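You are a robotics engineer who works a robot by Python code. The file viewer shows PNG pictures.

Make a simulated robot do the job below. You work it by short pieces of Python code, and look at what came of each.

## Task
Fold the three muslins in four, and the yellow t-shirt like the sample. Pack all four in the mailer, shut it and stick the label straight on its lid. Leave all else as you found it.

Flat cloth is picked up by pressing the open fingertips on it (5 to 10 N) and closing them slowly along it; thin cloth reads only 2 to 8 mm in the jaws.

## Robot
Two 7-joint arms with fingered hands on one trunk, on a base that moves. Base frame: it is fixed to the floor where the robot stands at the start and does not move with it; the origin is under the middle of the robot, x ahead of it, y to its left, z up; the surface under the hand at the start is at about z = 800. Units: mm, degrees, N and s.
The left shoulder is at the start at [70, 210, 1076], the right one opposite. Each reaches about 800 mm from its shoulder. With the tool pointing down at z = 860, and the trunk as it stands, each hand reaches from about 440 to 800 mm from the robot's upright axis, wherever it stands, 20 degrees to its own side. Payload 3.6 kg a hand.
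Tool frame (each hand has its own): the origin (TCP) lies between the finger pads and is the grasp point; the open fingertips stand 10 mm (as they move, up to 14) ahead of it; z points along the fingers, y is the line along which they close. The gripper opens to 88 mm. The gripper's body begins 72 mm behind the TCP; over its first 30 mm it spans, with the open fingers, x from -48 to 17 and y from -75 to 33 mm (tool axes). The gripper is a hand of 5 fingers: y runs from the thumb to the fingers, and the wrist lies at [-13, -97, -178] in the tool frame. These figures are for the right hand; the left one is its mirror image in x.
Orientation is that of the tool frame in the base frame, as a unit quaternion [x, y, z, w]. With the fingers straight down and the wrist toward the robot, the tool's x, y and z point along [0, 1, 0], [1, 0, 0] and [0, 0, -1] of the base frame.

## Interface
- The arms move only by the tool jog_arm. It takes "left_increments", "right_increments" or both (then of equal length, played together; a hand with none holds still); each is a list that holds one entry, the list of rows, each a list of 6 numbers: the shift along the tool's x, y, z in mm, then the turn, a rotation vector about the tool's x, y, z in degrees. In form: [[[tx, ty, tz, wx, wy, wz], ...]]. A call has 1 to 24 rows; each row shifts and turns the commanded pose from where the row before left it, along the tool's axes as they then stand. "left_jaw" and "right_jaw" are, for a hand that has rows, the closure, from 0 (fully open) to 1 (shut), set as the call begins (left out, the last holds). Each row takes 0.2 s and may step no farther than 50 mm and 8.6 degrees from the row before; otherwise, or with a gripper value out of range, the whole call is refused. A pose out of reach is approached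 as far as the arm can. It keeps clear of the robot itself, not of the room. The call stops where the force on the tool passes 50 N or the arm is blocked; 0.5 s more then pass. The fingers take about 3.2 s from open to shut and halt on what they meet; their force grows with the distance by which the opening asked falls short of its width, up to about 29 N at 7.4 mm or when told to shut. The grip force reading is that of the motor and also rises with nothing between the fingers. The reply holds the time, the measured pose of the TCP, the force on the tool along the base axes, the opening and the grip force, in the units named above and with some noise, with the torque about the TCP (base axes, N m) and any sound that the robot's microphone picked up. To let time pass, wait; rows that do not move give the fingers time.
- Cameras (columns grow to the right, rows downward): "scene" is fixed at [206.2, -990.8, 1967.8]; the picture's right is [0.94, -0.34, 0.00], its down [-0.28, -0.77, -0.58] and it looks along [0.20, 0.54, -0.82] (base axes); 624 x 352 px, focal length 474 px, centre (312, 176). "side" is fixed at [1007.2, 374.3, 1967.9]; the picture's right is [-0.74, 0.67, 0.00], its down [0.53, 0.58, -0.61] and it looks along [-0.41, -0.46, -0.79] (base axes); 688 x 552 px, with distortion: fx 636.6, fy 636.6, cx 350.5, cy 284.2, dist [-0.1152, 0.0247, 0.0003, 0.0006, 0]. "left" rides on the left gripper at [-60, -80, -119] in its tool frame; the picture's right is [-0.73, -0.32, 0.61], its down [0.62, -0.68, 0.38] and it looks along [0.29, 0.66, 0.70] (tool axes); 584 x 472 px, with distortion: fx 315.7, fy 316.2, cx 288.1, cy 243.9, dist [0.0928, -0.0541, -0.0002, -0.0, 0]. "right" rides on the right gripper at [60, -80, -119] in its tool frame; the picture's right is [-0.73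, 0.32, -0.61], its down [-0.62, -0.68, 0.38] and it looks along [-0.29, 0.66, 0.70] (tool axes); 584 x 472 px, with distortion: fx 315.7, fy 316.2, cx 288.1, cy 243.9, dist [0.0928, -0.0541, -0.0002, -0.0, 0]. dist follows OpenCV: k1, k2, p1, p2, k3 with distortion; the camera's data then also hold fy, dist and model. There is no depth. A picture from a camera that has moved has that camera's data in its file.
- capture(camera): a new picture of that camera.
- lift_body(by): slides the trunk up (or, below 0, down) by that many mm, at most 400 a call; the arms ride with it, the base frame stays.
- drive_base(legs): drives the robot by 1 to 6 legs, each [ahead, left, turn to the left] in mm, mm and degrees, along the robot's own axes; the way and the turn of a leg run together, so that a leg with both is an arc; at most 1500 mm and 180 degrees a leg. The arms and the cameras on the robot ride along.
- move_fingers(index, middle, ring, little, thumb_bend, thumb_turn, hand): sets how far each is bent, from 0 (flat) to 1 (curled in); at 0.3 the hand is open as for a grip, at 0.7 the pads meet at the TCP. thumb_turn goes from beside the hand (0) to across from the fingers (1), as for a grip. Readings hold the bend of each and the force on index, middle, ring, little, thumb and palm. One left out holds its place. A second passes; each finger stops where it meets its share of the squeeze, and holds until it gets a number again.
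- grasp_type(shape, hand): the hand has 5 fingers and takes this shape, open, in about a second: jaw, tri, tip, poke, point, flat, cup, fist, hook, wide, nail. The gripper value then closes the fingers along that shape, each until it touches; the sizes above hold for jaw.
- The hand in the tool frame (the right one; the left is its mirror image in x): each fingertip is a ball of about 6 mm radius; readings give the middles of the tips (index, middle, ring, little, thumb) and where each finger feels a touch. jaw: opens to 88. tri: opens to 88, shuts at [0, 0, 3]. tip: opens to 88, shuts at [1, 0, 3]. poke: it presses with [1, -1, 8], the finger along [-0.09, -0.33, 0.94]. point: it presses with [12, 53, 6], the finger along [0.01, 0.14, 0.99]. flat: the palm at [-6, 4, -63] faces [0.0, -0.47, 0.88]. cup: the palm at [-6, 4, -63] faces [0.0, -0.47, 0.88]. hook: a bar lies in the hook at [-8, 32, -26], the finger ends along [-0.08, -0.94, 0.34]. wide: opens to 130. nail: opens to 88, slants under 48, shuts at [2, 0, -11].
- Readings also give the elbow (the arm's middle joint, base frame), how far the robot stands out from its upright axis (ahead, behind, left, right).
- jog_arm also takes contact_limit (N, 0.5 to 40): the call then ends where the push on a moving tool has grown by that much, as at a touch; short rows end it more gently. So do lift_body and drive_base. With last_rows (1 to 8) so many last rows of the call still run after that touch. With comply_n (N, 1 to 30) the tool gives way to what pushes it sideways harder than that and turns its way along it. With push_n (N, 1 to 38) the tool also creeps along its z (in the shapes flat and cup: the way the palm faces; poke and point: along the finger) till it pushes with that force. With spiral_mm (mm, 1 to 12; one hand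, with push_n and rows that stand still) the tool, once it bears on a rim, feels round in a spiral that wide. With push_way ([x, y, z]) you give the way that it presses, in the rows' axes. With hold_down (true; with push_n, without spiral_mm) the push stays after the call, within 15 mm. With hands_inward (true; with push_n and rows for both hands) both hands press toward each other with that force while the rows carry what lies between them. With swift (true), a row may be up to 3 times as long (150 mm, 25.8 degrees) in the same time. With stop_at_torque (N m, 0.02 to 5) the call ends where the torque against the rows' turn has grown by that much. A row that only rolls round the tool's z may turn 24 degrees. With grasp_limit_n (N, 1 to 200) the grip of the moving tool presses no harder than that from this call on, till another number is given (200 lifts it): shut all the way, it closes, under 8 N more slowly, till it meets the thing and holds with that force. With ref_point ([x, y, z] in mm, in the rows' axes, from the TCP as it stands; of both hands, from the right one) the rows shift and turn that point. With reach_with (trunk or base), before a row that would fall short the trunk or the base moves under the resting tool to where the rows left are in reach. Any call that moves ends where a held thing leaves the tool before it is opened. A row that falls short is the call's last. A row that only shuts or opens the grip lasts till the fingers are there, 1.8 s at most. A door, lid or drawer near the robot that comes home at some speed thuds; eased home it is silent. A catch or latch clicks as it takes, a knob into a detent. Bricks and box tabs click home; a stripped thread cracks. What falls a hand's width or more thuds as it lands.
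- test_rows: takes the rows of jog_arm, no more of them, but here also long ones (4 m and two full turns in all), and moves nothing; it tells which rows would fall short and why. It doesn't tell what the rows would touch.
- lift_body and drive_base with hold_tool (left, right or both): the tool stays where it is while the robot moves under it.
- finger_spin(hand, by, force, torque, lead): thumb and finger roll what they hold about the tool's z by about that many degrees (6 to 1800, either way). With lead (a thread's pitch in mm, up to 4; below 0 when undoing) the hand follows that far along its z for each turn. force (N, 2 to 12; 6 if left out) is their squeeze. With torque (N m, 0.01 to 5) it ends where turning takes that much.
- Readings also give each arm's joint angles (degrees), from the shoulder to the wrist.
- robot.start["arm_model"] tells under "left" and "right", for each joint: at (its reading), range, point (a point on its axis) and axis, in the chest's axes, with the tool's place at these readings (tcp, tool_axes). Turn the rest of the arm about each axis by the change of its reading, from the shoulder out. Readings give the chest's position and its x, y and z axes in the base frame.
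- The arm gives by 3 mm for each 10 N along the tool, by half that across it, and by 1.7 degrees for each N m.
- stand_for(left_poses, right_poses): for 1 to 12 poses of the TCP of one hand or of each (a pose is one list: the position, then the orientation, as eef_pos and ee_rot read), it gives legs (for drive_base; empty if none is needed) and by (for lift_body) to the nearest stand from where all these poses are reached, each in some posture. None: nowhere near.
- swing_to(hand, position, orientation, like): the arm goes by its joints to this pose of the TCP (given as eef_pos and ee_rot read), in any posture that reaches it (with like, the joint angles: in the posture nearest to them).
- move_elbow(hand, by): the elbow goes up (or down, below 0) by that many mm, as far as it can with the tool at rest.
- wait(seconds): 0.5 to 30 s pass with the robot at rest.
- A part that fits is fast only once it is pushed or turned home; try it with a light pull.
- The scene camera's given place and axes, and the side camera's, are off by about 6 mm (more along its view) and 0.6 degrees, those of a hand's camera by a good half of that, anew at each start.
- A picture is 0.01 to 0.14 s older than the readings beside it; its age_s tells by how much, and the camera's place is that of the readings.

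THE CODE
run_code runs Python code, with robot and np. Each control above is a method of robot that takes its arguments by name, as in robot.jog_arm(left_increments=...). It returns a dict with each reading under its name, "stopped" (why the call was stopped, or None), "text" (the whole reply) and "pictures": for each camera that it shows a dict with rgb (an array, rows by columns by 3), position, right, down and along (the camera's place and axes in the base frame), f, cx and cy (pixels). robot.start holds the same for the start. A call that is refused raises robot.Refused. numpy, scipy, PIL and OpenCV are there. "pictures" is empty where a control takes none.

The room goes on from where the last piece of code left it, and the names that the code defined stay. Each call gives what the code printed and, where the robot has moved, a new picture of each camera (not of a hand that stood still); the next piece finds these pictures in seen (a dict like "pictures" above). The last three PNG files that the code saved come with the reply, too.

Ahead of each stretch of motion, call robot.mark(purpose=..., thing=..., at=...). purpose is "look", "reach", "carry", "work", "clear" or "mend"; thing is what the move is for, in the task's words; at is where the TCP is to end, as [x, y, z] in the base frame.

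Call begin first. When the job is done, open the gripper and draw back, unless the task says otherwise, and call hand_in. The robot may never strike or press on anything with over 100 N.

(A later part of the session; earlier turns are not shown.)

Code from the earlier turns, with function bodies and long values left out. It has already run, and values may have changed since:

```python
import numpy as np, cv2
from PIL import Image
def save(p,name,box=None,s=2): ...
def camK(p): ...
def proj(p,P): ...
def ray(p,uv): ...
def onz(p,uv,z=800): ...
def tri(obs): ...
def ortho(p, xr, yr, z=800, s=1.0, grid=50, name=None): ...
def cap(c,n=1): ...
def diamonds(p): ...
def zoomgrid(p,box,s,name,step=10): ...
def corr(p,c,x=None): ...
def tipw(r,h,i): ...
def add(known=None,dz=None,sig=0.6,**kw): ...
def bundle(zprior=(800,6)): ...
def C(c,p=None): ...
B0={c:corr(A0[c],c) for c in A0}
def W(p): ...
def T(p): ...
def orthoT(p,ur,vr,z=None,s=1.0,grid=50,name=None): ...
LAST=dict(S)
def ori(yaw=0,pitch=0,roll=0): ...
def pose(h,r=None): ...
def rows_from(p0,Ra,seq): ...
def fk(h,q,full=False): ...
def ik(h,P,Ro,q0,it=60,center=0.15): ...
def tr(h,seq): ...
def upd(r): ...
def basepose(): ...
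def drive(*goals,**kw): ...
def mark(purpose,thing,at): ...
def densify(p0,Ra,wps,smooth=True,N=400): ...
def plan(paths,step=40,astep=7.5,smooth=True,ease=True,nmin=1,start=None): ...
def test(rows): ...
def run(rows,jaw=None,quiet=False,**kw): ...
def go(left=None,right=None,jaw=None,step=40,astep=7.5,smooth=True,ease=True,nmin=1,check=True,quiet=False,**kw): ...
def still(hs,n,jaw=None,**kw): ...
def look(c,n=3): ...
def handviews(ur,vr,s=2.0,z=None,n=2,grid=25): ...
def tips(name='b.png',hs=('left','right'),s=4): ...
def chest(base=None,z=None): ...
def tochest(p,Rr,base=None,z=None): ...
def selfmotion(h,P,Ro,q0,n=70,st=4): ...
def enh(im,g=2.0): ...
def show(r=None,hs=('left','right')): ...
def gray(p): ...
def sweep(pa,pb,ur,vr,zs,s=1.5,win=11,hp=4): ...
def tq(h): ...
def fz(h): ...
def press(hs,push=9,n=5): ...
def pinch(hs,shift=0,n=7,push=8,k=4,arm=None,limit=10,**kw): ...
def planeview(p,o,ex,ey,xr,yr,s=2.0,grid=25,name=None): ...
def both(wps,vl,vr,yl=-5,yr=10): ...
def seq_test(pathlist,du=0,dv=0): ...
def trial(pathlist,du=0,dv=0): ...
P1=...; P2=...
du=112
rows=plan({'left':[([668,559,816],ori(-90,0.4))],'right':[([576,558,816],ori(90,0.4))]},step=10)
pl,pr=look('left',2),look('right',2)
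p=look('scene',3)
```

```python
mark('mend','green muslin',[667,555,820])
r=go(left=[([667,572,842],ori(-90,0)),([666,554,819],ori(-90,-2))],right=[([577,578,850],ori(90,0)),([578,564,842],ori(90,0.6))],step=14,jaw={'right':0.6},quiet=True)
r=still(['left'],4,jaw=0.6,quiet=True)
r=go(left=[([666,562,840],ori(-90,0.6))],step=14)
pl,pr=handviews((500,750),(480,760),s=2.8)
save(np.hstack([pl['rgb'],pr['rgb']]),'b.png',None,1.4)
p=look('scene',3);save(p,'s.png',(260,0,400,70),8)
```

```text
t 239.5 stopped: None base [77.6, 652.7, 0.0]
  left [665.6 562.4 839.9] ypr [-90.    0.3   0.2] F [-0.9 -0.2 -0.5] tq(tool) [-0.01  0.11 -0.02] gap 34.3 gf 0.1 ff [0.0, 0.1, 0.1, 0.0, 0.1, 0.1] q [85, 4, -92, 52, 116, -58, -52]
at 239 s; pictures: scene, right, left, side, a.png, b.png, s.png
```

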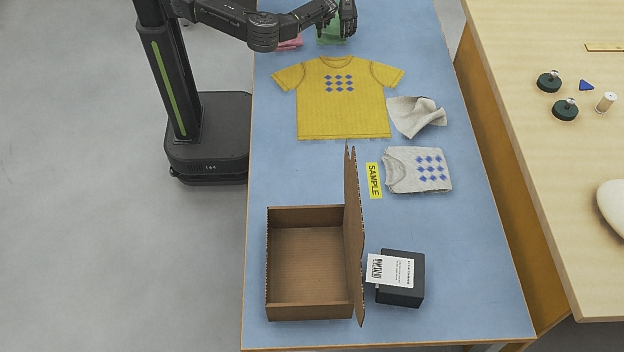

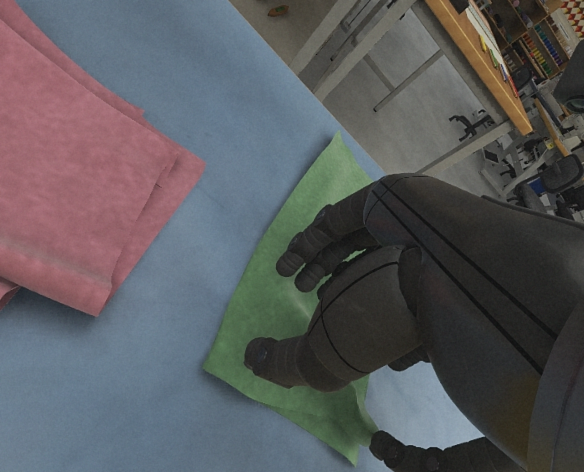

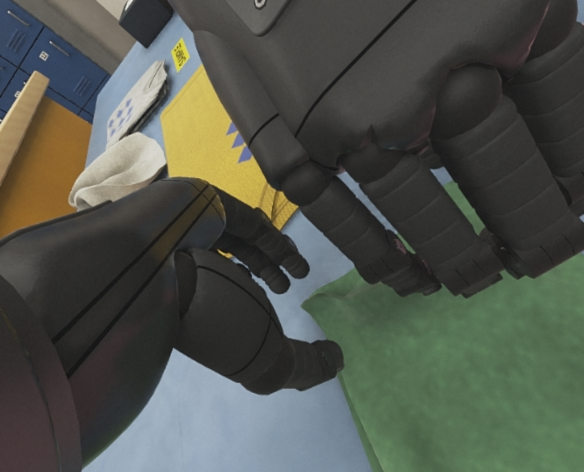

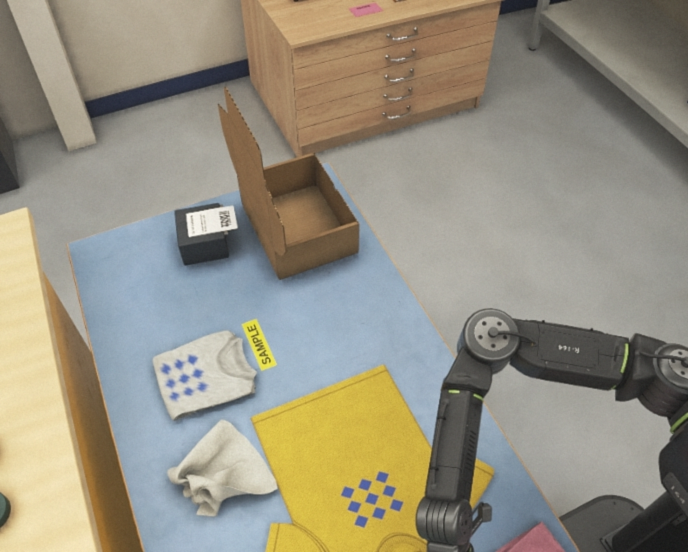

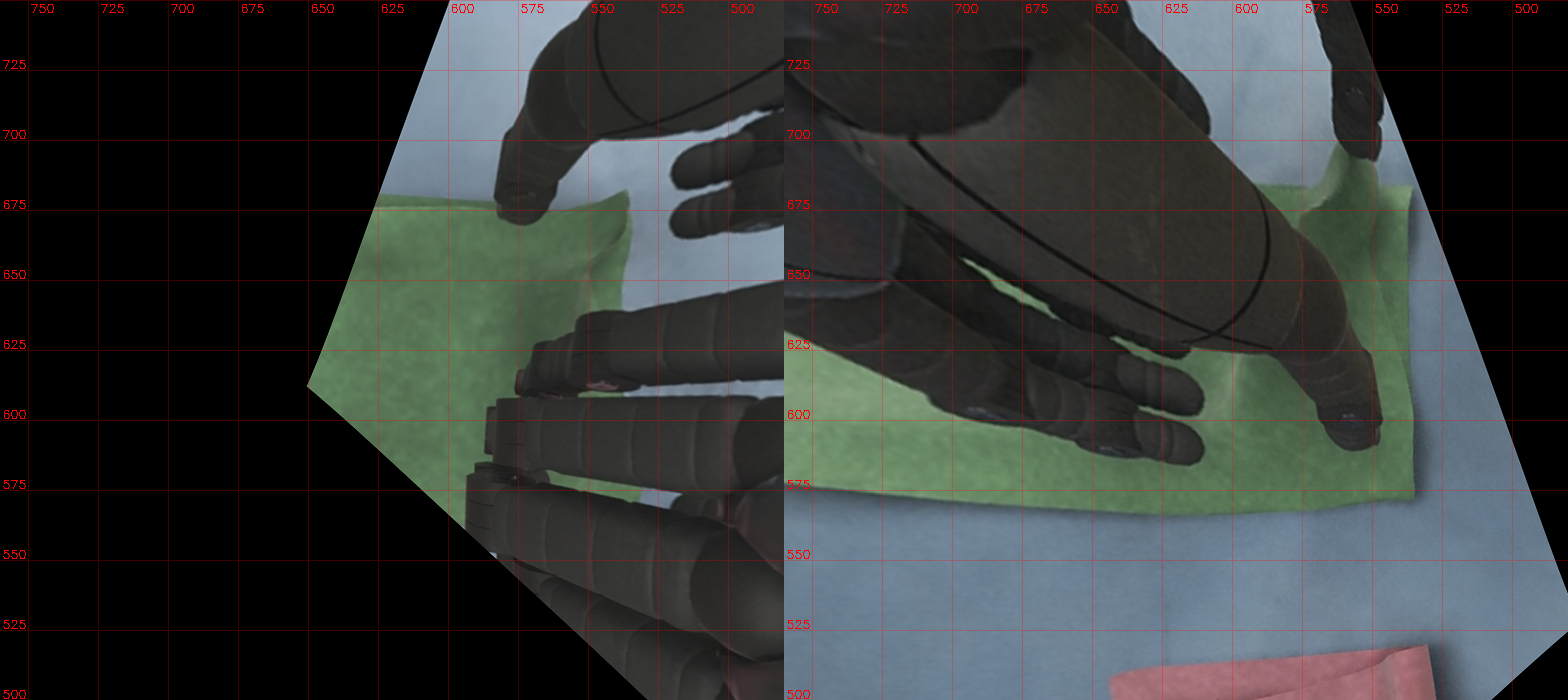

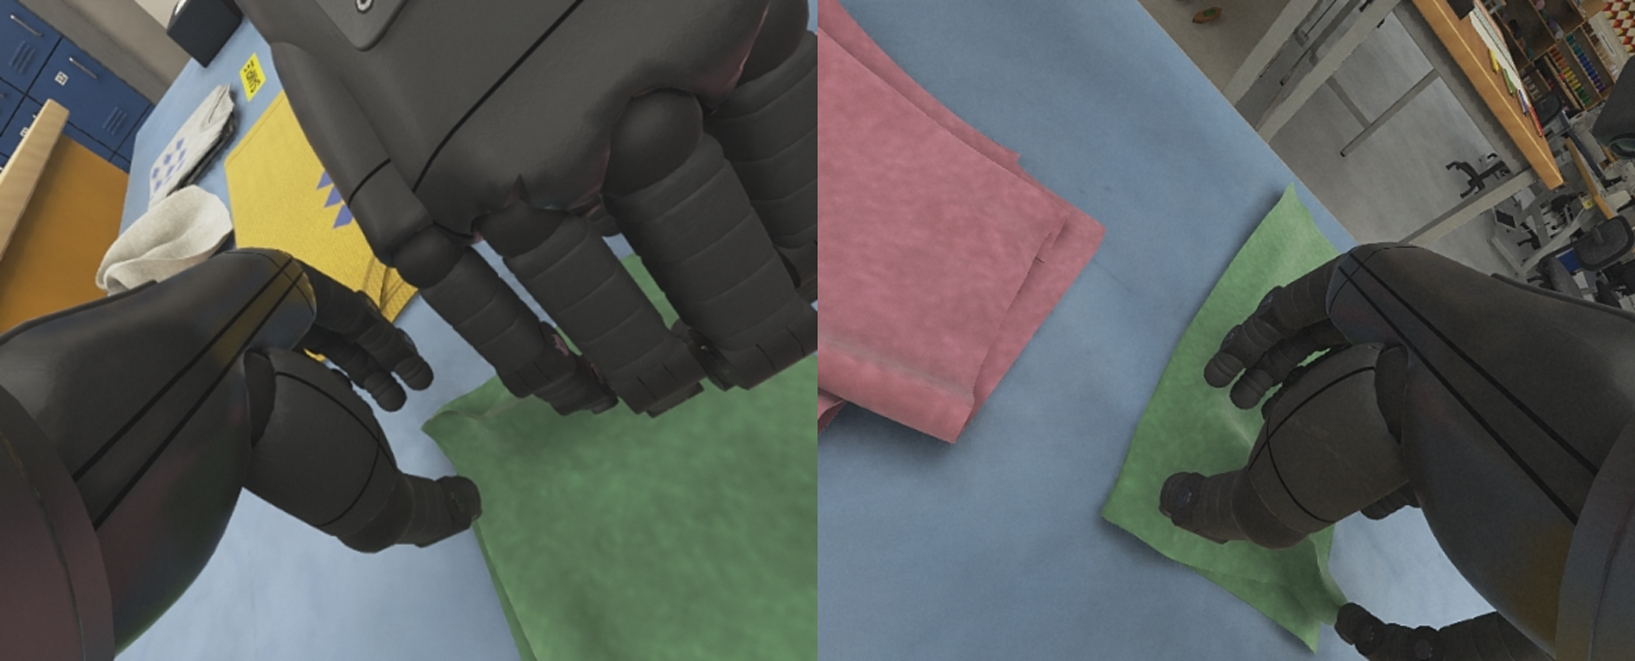

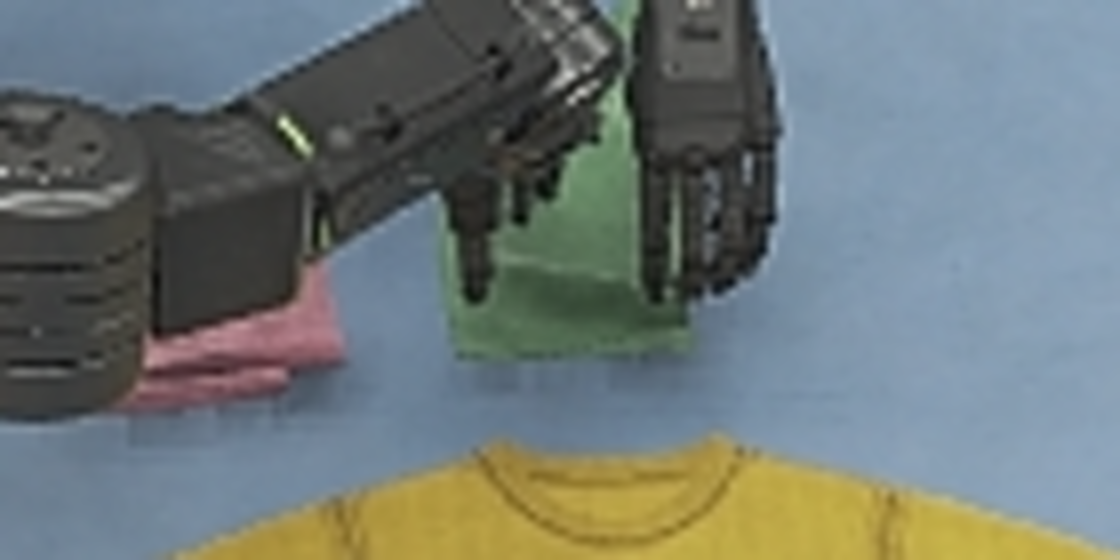

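```python
print(B0.keys())
orthoT(B0['scene'],(340,1050),(380,830),s=1.4,name='s.png')
pr=look('right',4); save(enh(pr['rgb']) if False else pr['rgb'],'a.png',(190,320,420,472),6)
pl=look('left',4); save(pl['rgb'],'b.png',(270,240,450,400),6)
```

```text
dict_keys(['scene', 'side', 'left', 'right'])
at 239 s; pictures: s.png, a.png, b.png
```

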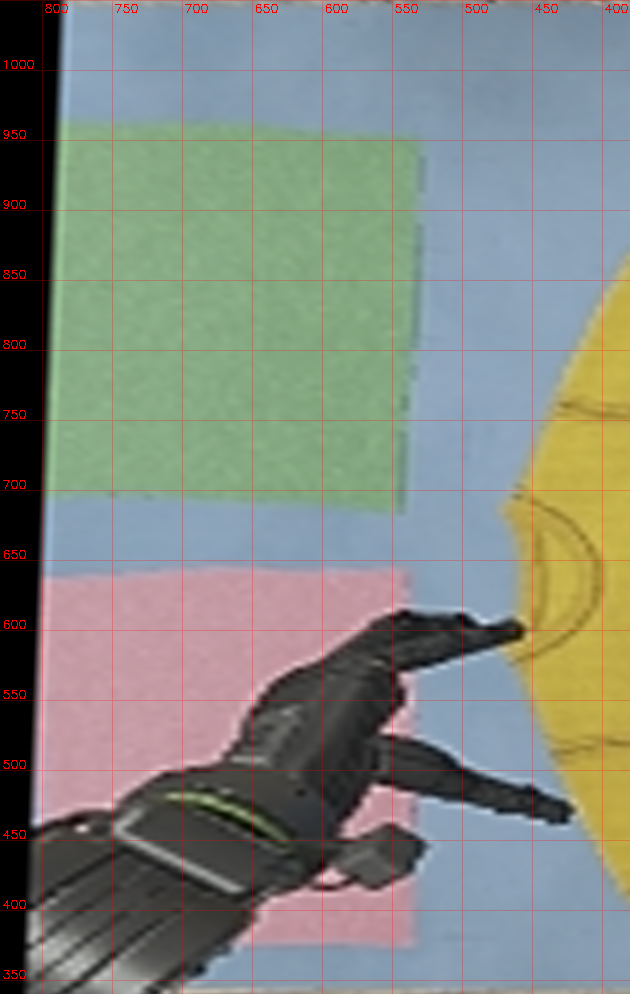

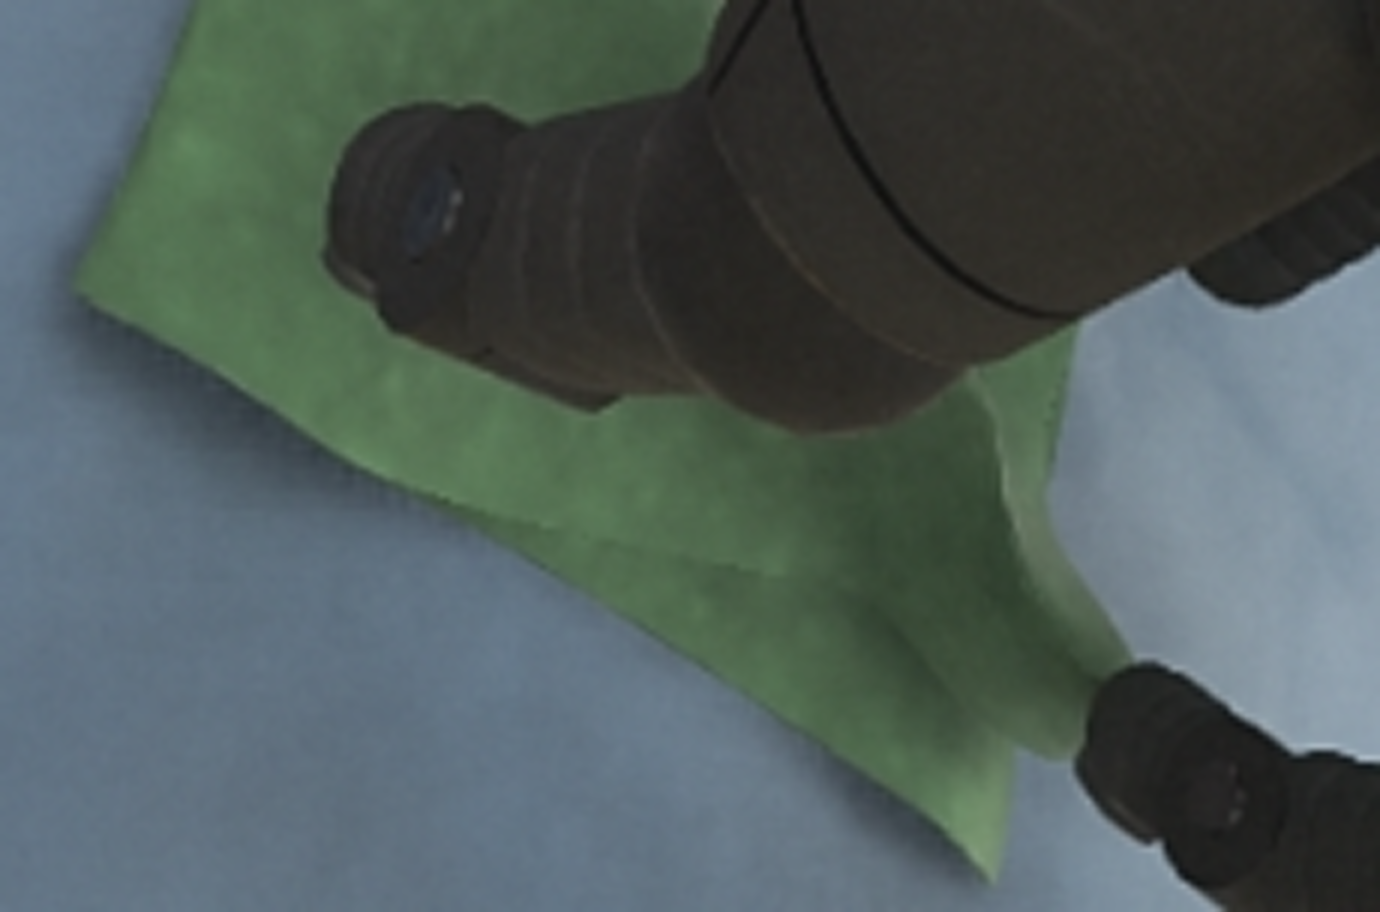

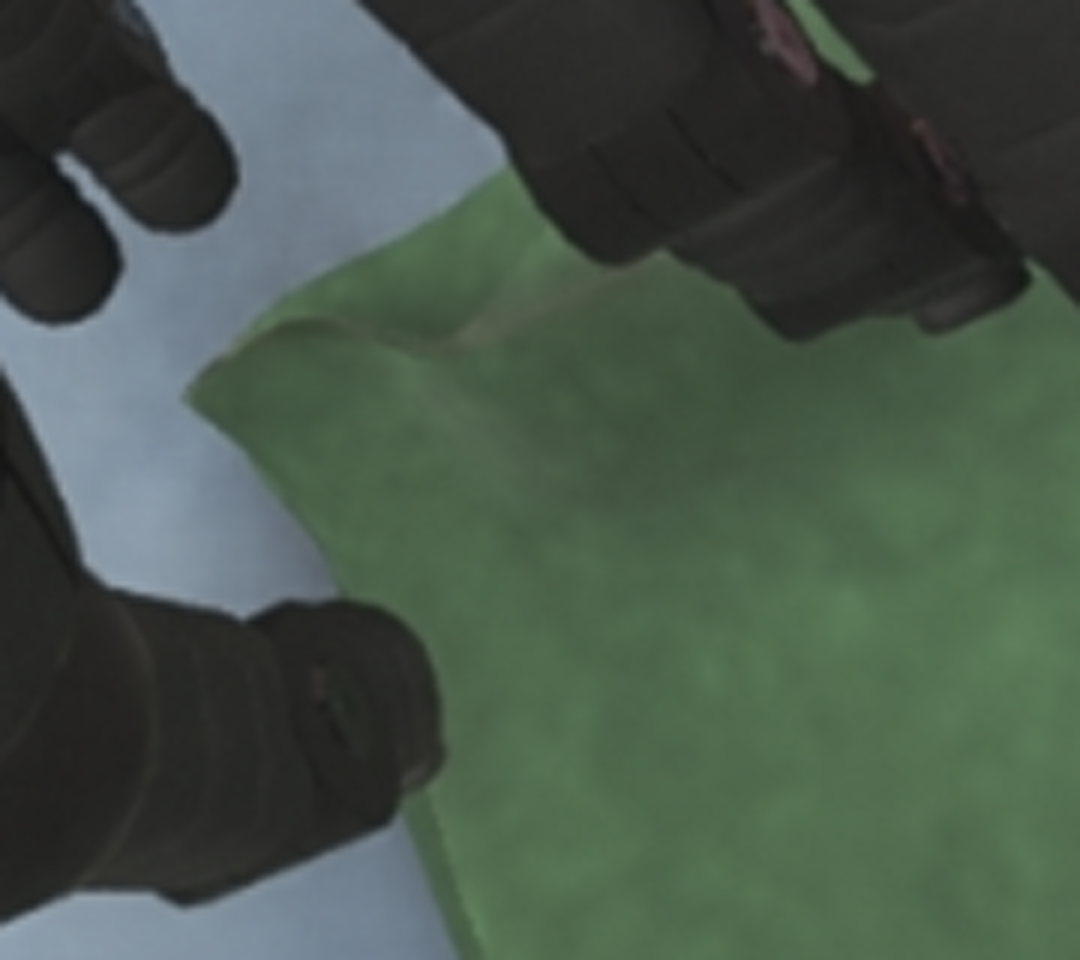

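```python
def cam_at(p,h,pos,R_):
    """camera p (taken at current pose of hand h) moved to hand pose pos,R_ (table frame)"""
    p0,R0_=pose(h); M=R_*R0_.inv(); q=dict(p)
    q['position']=W(np.array(pos)+M.apply(T(p['position'])-p0))
    for k in ('right','down','along'): q[k]=W(M.apply(T(p[k])))
    return q
qr=cam_at(pr,'right',[639.4,552.3,1075.3],ori(10,19.9));ql=cam_at(pl,'left',[639.5,782.7,1075.7],ori(-5.2,19.9))
ps=look('scene',2)
for px in [(68,488),(60,495),(75,482)]:
    X,e=tri([(qr,px),(ps,(332.2,33))]);print(T(X).round(),e)
C_,v_=ray(ql,(495,470));C_=T(C_);v_=T(v_[0])
for u in (620,630,640,650): print(u,(C_+v_*(u-C_[0])/v_[0]).round())
# pictures still in memory
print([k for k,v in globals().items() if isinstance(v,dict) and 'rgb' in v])
import os;print(sorted(os.listdir('.'))[:60])
```

```text
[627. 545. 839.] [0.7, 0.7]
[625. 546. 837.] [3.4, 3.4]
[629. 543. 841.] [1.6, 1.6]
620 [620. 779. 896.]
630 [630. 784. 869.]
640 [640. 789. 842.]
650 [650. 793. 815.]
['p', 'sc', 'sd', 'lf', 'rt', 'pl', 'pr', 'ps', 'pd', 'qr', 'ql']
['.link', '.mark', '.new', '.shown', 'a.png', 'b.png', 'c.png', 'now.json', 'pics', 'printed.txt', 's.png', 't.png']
at 239 s; pictures: none, as the robot has not moved
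```

```python
fs=sorted(os.listdir('pics'));print(len(fs),fs[-60:])
```

```text
1644 ['819_right.json', '819_right.png', '820_right.json', '820_right.png', '821_scene.json', '821_scene.png', '822_scene.json', '822_scene.png', '823_scene.json', '823_scene.png', '824_left.json', '824_left.png', '824_right.json', '824_right.png', '824_scene.json', '824_scene.png', '824_side.json', '824_side.png', '830_left.json', '830_left.png', '831_left.json', '831_left.png', '832_right.json', '832_right.png', '833_right.json', '833_right.png', '834_scene.json', '834_scene.png', '835_scene.json', '835_scene.png', '836_scene.json', '836_scene.png', '837_left.json', '837_left.png', '837_right.json', '837_right.png', '837_scene.json', '837_scene.png', '837_side.json', '837_side.png', '838_right.json', '838_right.png', '839_right.json', '839_right.png', '840_right.json', '840_right.png', '841_right.json', '841_right.png', '842_left.json', '842_left.png', '843_left.json', '843_left.png', '844_left.json', '844_left.png', '845_left.json', '845_left.png', '846_scene.json', '846_scene.png', '847_scene.json', '847_scene.png']
at 239 s; pictures: none, as the robot has not moved
```

```python
import json,re
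idx={}
for f in fs:
    m=re.match(r'(\d+)_(\w+)\.png',f)
    if m: idx.setdefault(m.group(2),[]).append(int(m.group(1)))
for k in idx: idx[k].sort(); print(k,idx[k][-45:])
print(open('pics/837_right.json').read()[:600])
```

```text
left [705, 706, 717, 721, 722, 725, 726, 727, 731, 732, 738, 742, 743, 746, 753, 754, 757, 763, 764, 767, 773, 774, 777, 784, 785, 788, 792, 797, 798, 801, 805, 806, 809, 811, 812, 817, 818, 824, 830, 831, 837, 842, 843, 844, 845]
right [709, 710, 717, 723, 724, 725, 728, 729, 733, 734, 738, 744, 745, 746, 755, 756, 757, 765, 766, 767, 775, 776, 777, 786, 787, 788, 792, 799, 800, 801, 807, 808, 809, 813, 814, 819, 820, 824, 832, 833, 837, 838, 839, 840, 841]
scene [691, 692, 693, 694, 695, 696, 711, 712, 713, 714, 715, 716, 717, 725, 738, 746, 750, 751, 752, 757, 760, 761, 762, 767, 770, 771, 772, 777, 781, 782, 783, 788, 792, 801, 809, 821, 822, 823, 824, 834, 835, 836, 837, 846, 847]
side [298, 304, 326, 339, 362, 366, 379, 385, 401, 408, 421, 434, 447, 460, 478, 491, 538, 553, 566, 584, 602, 606, 620, 629, 639, 652, 672, 678, 696, 717, 725, 735, 736, 737, 738, 746, 757, 767, 777, 788, 792, 801, 809, 824, 837]
{"position": [638.9, 303.7, 959.4], "right": [0.7853, 0.0825, 0.6137], "down": [0.3919, -0.8334, -0.3896], "along": [0.4793, 0.5465, -0.6867], "f": 315.7, "cx": 288.1, "cy": 243.9, "fy": 316.2, "dist": [0.0928, -0.0541, -0.0002, -0.0, 0], "model": "radial", "age_s": 0.029}
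at 239 s; pictures: none, as the robot has not moved
```

```python
def avg(c,ids): return np.mean([np.array(Image.open(f'pics/{i}_{c}.png').convert('RGB')).astype(float) for i in ids],0).astype(np.uint8)
def stretch(im,box,s,lo=1,hi=99):
    x0,y0,x1,y1=box;c=im[y0:y1,x0:x1].astype(float);a,b=np.percentile(c,[lo,hi]);c=np.clip((c-a)/(b-a),0,1)*255
    return cv2.resize(c.astype(np.uint8),None,fx=s,fy=s,interpolation=cv2.INTER_CUBIC)
Image.fromarray(np.hstack([stretch(avg('left',[753,754,757]),(290,100,584,472),2.5),stretch(avg('right',[755,756,757]),(0,100,294,472),2.5)])).save('a.png')
Image.fromarray(np.hstack([stretch(avg('scene',[760,761,762,767]),(300,0,360,55),12),stretch(avg('scene',[821,822,823,824]),(300,0,360,55),12)])).save('b.png')
Image.fromarray(np.hstack([stretch(avg('right',[819,820,824]),(180,300,420,472),4),stretch(avg('left',[817,818,824]),(280,220,470,392),4)])).save('c.png')
```

```text
at 239 s; pictures: a.png, b.png, c.png
```

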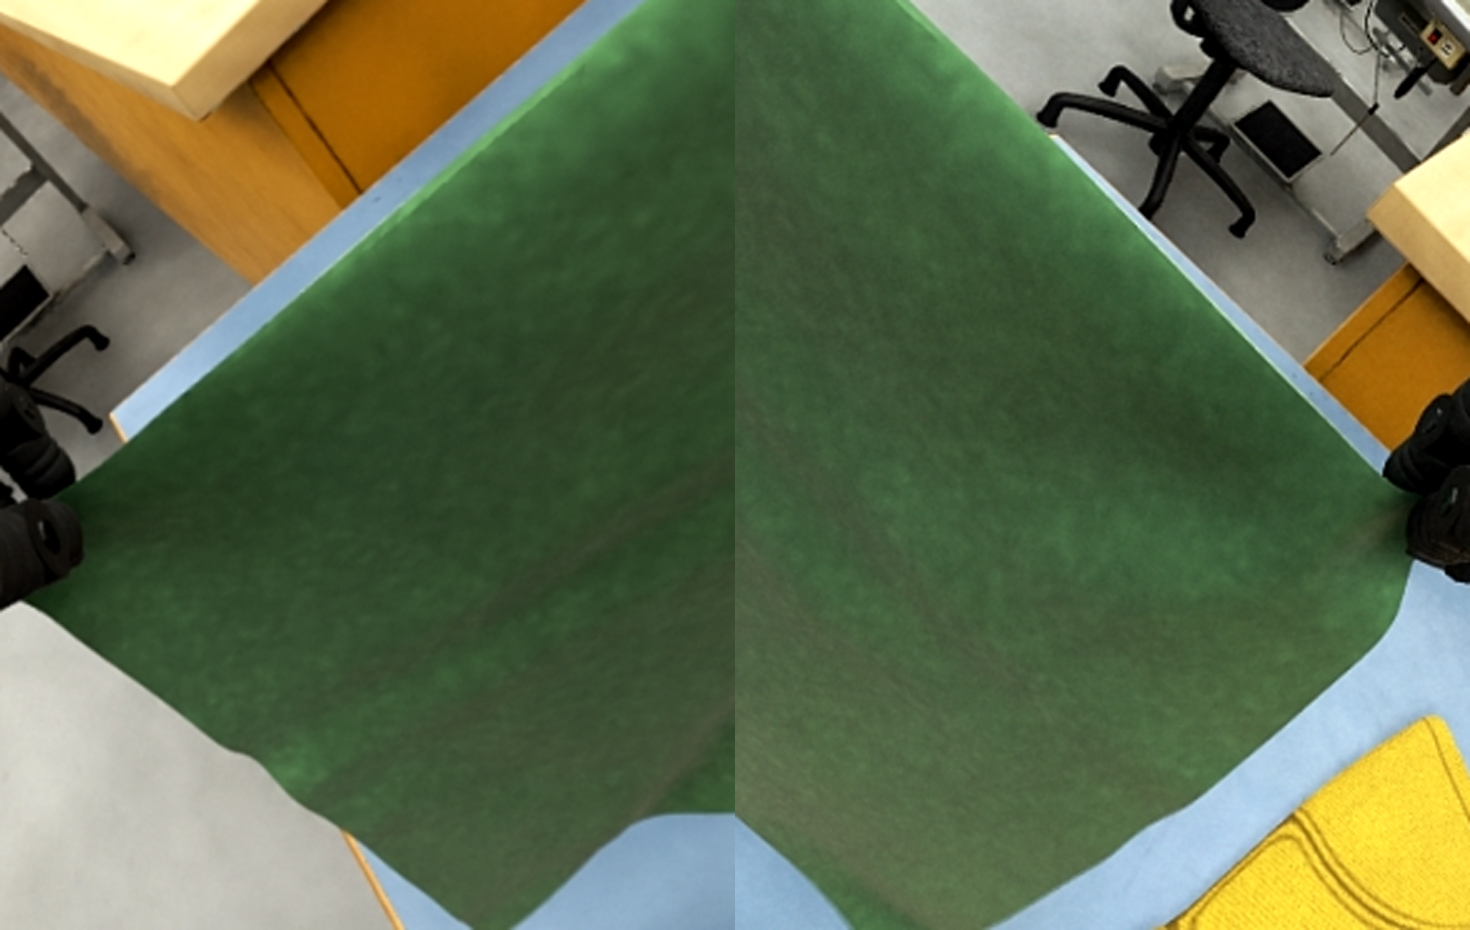

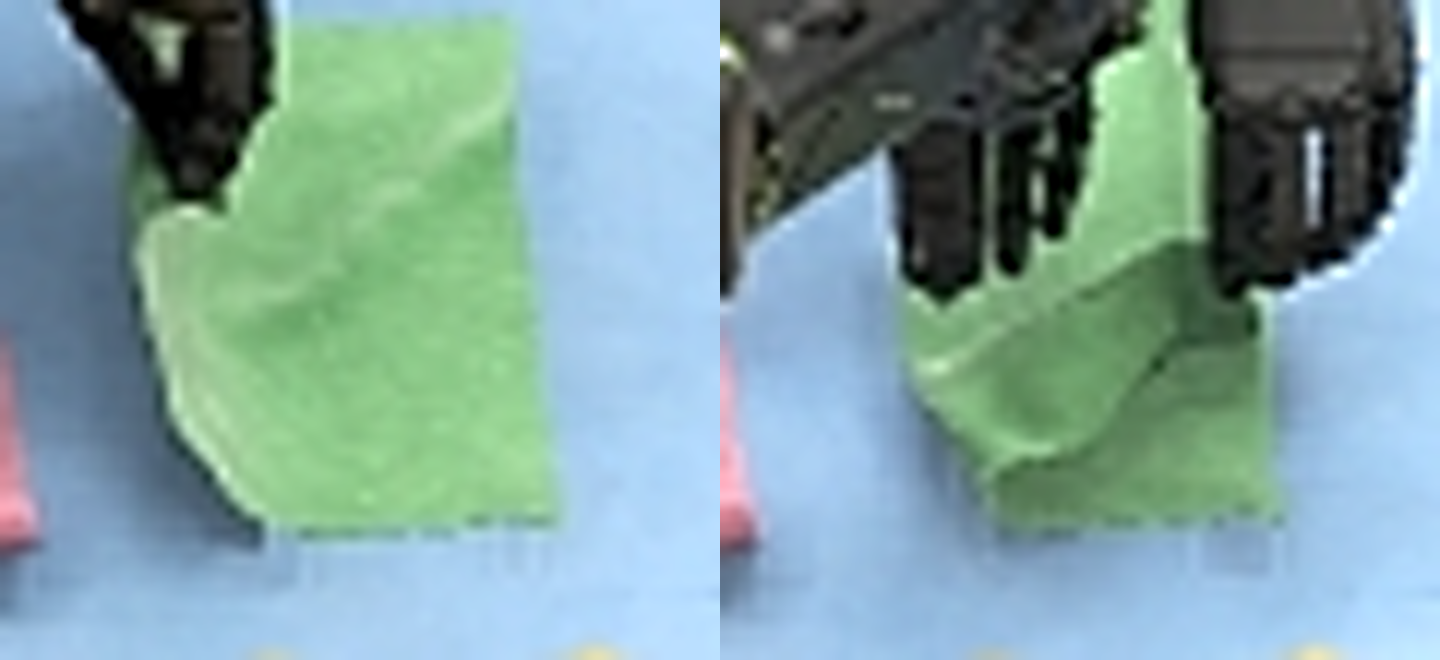

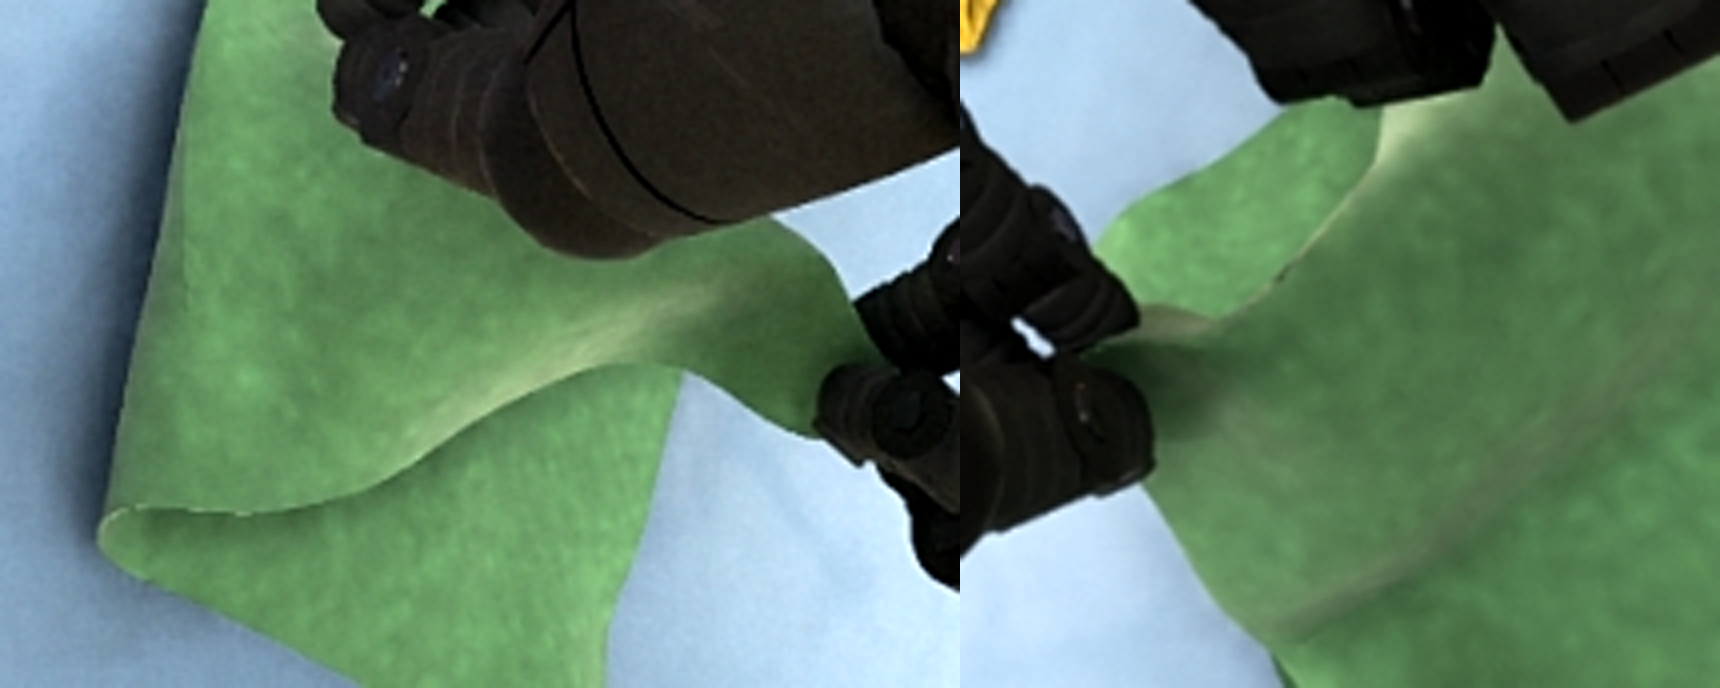

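```python
print([k for k in LAST if k.startswith('right')])
def tipsT(h):
    k=[k for k in LAST if k.startswith(h) and 'fingertips' in k][0]
    return np.array([T(np.array(x,float)) for x in LAST[k]])
for h in ('left','right'):
    P=tipsT(h);p0,R_=pose(h);print(h,LAST[h+'_finger_gap'],R_.inv().apply(P-p0).round(1).tolist())
```

```text
['right_eef_pos', 'right_ee_rot', 'right_ft_force', 'right_torque', 'right_finger_gap', 'right_finger_force', 'right_shape', 'right_bend', 'right_finger forces', 'right_fingertips', 'right_joint angles', 'right_elbow', "right joints allow a turn about the tool's z of", 'right_mean force', 'right_touch']
left 34.3 [[-679.5, 538.4, 837.0], [-666.8, 532.1, 837.7], [-652.8, 527.3, 841.1], [-641.7, 521.9, 850.3], [-660.7, 580.2, 838.9]]
right 34.6 [[583.3, -552.6, 828.5], [596.8, -556.8, 828.0], [610.5, -560.2, 830.7], [624.1, -563.1, 841.1], [573.9, -599.1, 827.4]]
at 239 s; pictures: none, as the robot has not moved
```

```python
for h in ('left','right'): print(LAST[h+'_fingertips'],LAST[h+'_bend'],LAST.get(h+'_touch'))
print(LAST['text'][:3000])
```

```text
[[-5.0, 21.7, 4.0], [9.0, 23.9, 3.3], [23.8, 24.2, -0.1], [36.0, 25.9, -9.3], [0.3, -23.8, 2.4]] [0.54, 0.54, 0.54, 0.54, 0.54, 1.0] [None, None, None, None, [-2.6, -19.2, 9.5]]
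[[5.3, 23.1, 3.0], [-8.8, 23.1, 3.4], [-22.9, 24.1, 0.6], [-36.6, 25.6, -9.9], [0.2, -24.1, 3.5]] [0.54, 0.54, 0.54, 0.54, 0.55, 1.0] [None, None, None, None, [2.0, -21.8, 9.3]]
t: 239.5
left_eef_pos: [804.6, 334.6, 839.9]
left_ee_rot: [0.988, -0.153, 0.001, 0.003]
left_ft_force: [-0.9, 0.1, -0.5]
left_torque: [-0.04, -0.1, 0.02]
left_finger_gap: 34.3
left_finger_force: 0.1
left_shape: jaw
left_bend: [0.54, 0.54, 0.54, 0.54, 0.54, 1.0]
left_finger forces: [0.0, 0.1, 0.1, 0.0, 0.1, 0.1]
left_fingertips: [[-5.0, 21.7, 4.0], [9.0, 23.9, 3.3], [23.8, 24.2, -0.1], [36.0, 25.9, -9.3], [0.3, -23.8, 2.4]]
left_joint angles: [84.8, 4.0, -92.1, 51.5, 115.8, -58.5, -51.7]
left_elbow: [695.0, 678.0, 1047.0]
right_eef_pos: [721.7, 362.6, 841.8]
right_ee_rot: [0.153, 0.988, 0.007, 0.003]
right_ft_force: [-0.2, 0.4, -0.2]
right_torque: [-0.05, 0.01, 0.01]
right_finger_gap: 34.6
right_finger_force: 0.0
right_shape: jaw
right_bend: [0.54, 0.54, 0.54, 0.54, 0.55, 1.0]
right_finger forces: [0.1, 0.0, 0.1, 0.0, 0.0, 0.0]
right_fingertips: [[5.3, 23.1, 3.0], [-8.8, 23.1, 3.4], [-22.9, 24.1, 0.6], [-36.6, 25.6, -9.9], [0.2, -24.1, 3.5]]
right_joint angles: [94.1, 42.9, -105.6, 96.9, 120.2, -48.7, -50.5]
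right_elbow: [453.0, 124.0, 1085.0]
left joints allow a turn about the tool's z of: [20.0, -70.0]
trunk travel left (down, up): [-611.0, 329.0]
robot x, y, heading: [271.5, 598.6, -17.6]
stands out: [650.0, 270.0, 270.0, 470.0]
chest position: [277.8, 596.4, 1075.6]
chest axes: [[0.953, -0.3028, -0.0036], [0.3028, 0.9531, 0.0008], [0.0032, -0.0019, 1.0]]
at 239 s; pictures: none, as the robot has not moved
```

```python
mark('reach','green muslin right end',[626,568,812])
rows=plan({'left':[([680,640,875],ori(-90,0)),([705,800,890],ori(-85,0)),([710,880,890],ori(-80,0))],'right':[([582,565,843],ori(90,0)),([620,568,836],ori(90,0)),([626,568,817],ori(90,0))]},step=36)
if test(rows):
    r=run(rows,jaw={'right':0.68})
    a=press(['right'],push=10)
    tips('t.png',['right'])
    pl,pr=handviews((520,720),(500,830),s=2.2)
```

```text
t 243.0 stopped: None base [77.6, 652.7, 0.0]
  left [710.  879.4 890.5] ypr [-80.1   0.1   0.2] F [-1.1 -0.1 -0.1] tq(tool) [-0.01  0.12 -0.06] gap 34.3 gf 0.1 ff [0.1, 0.0, 0.1, 0.0, 0.1, 0.1] q [88, 37, -86, 52, 121, -76, -69]
  right [626.3 568.2 816.5] ypr [90.1 -0.1  0.2] F [-0.6  1.   0.2] tq(tool) [ 0.16 -0.06  0.03] gap 26.2 gf 0.1 ff [0.0, 0.1, 0.0, 0.0, 0.0, 0.0] q [90, 35, -104, 81, 125, -52, -59]
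t 244.4 stopped: None base [77.6, 652.7, 0.0]
  right [626.5 568.5 811.2] ypr [90.1 -0.   0. ] F [-0.5  0.4 10.5] tq(tool) [ 0.13 -0.18  0.08] gap 28.0 gf 0.1 ff [0.0, 0.0, 0.1, 0.1, 0.1, 0.0] q [89, 35, -104, 80, 124, -52, -60]
right push 10.3 arm toward fingers 2.6 half span 20.0
at 244 s; pictures: scene, right, left, side, t.png, a.png
```

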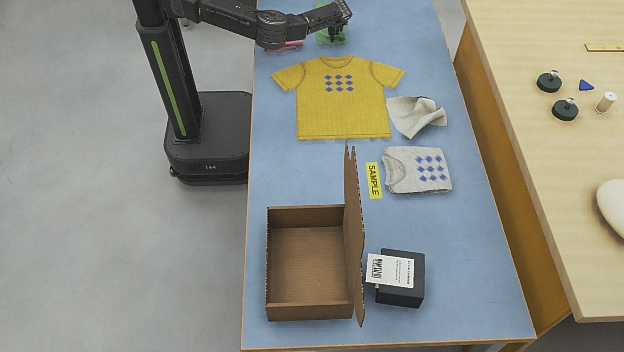

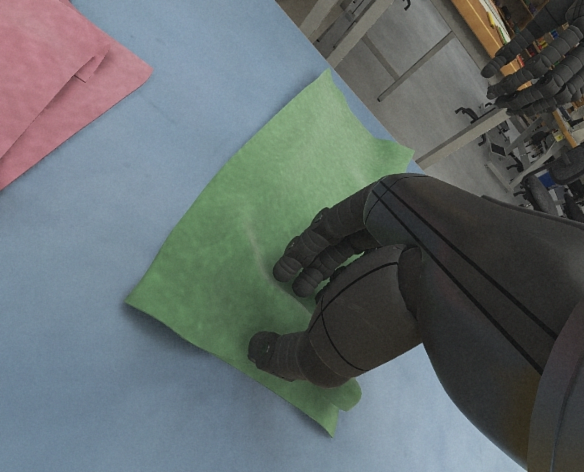

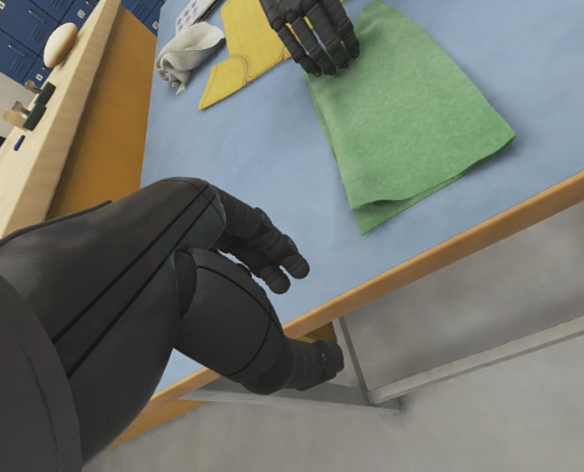

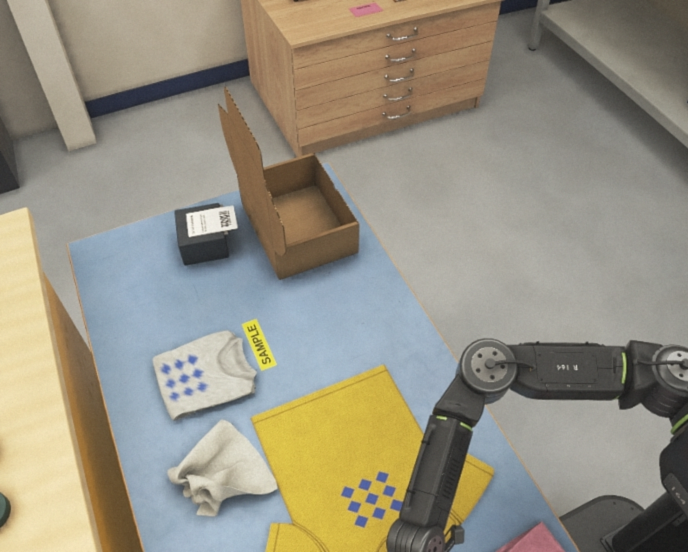

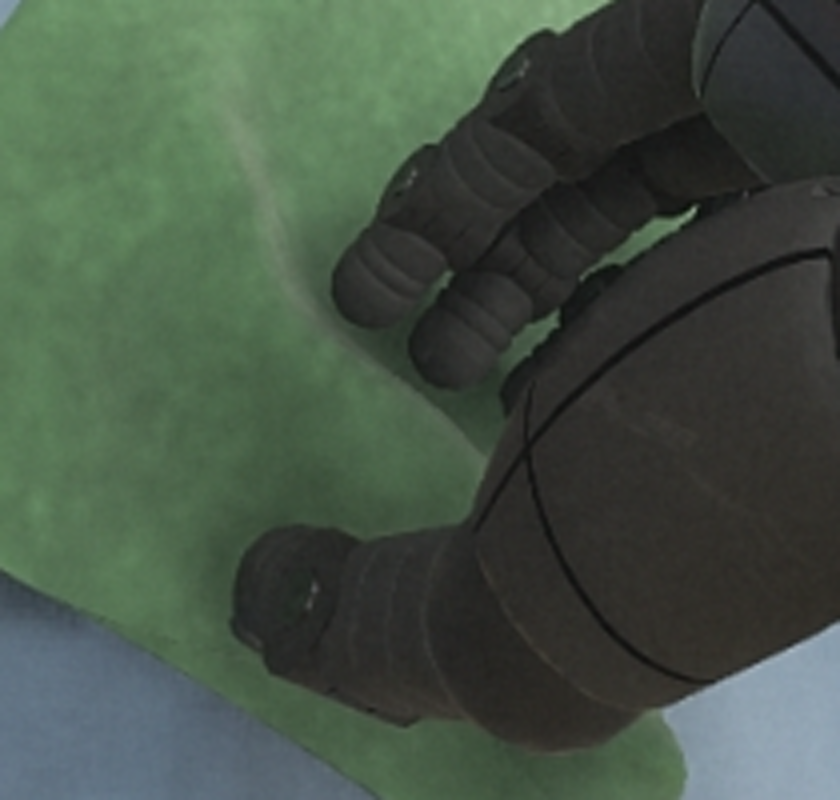

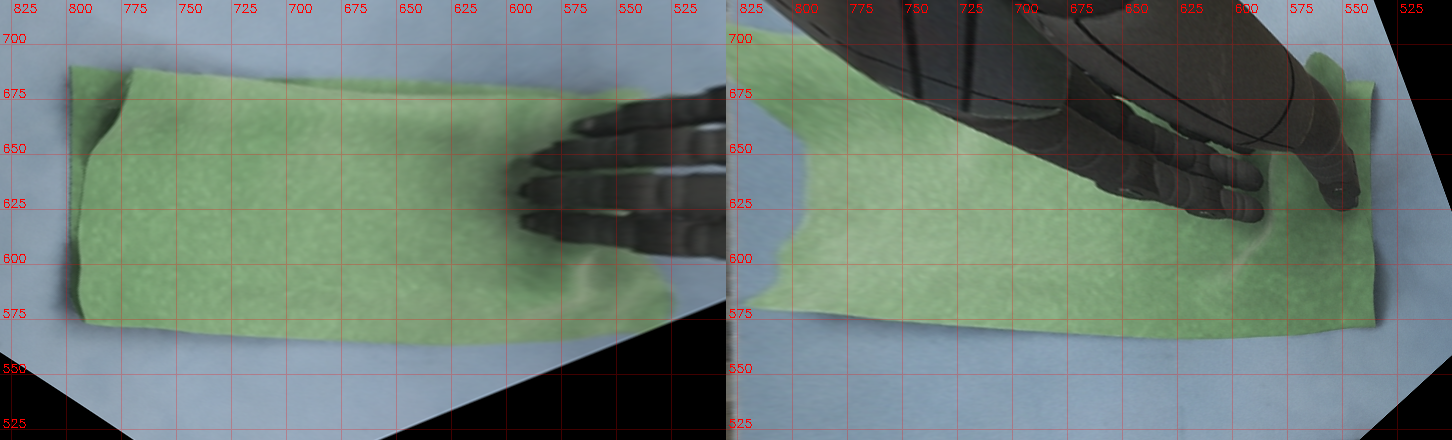

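```python
pl=look('left',5);Image.fromarray(stretch(pl['rgb'],(330,110,530,250),7)).save('c.png')
r=pinch(['right'],shift=6,push=9,n=8,limit=12)
tips('t.png',['right'])
mark('work','green muslin second fold',[626,665,905])
r=go(right=[([626,580,824],ori(90,0)),([626,610,866],ori(90,0))],step=14)
pl,pr=look('left',2),look('right',2)
save(np.hstack([pl['rgb'],pr['rgb']]),'b.png',None,1.4)
```

```text
t 246.6 stopped: None base [77.6, 652.7, 0.0]
  right [626.6 573.6 811. ] ypr [90.  -0.1  0.1] F [0.3 0.5 8.1] tq(tool) [ 0.19 -0.1   0.06] gap 0.0 gf 12.2 ff [0.0, 0.0, 0.0, 0.0, 0.0, 0.0] q [89, 34, -104, 80, 124, -52, -59]
t 248.8 stopped: None base [77.6, 652.7, 0.0]
  right [625.5 610.2 862.4] ypr [90.1 -0.1  0.2] F [-1.9  0.3 -0.1] tq(tool) [ 0.03 -0.24  0.13] gap 0.0 gf 11.9 ff [0.0, 0.1, 0.1, 0.0, 0.0, 0.0] q [94, 31, -102, 82, 123, -54, -51]
at 249 s; pictures: scene, right, side, c.png, t.png, b.png
```

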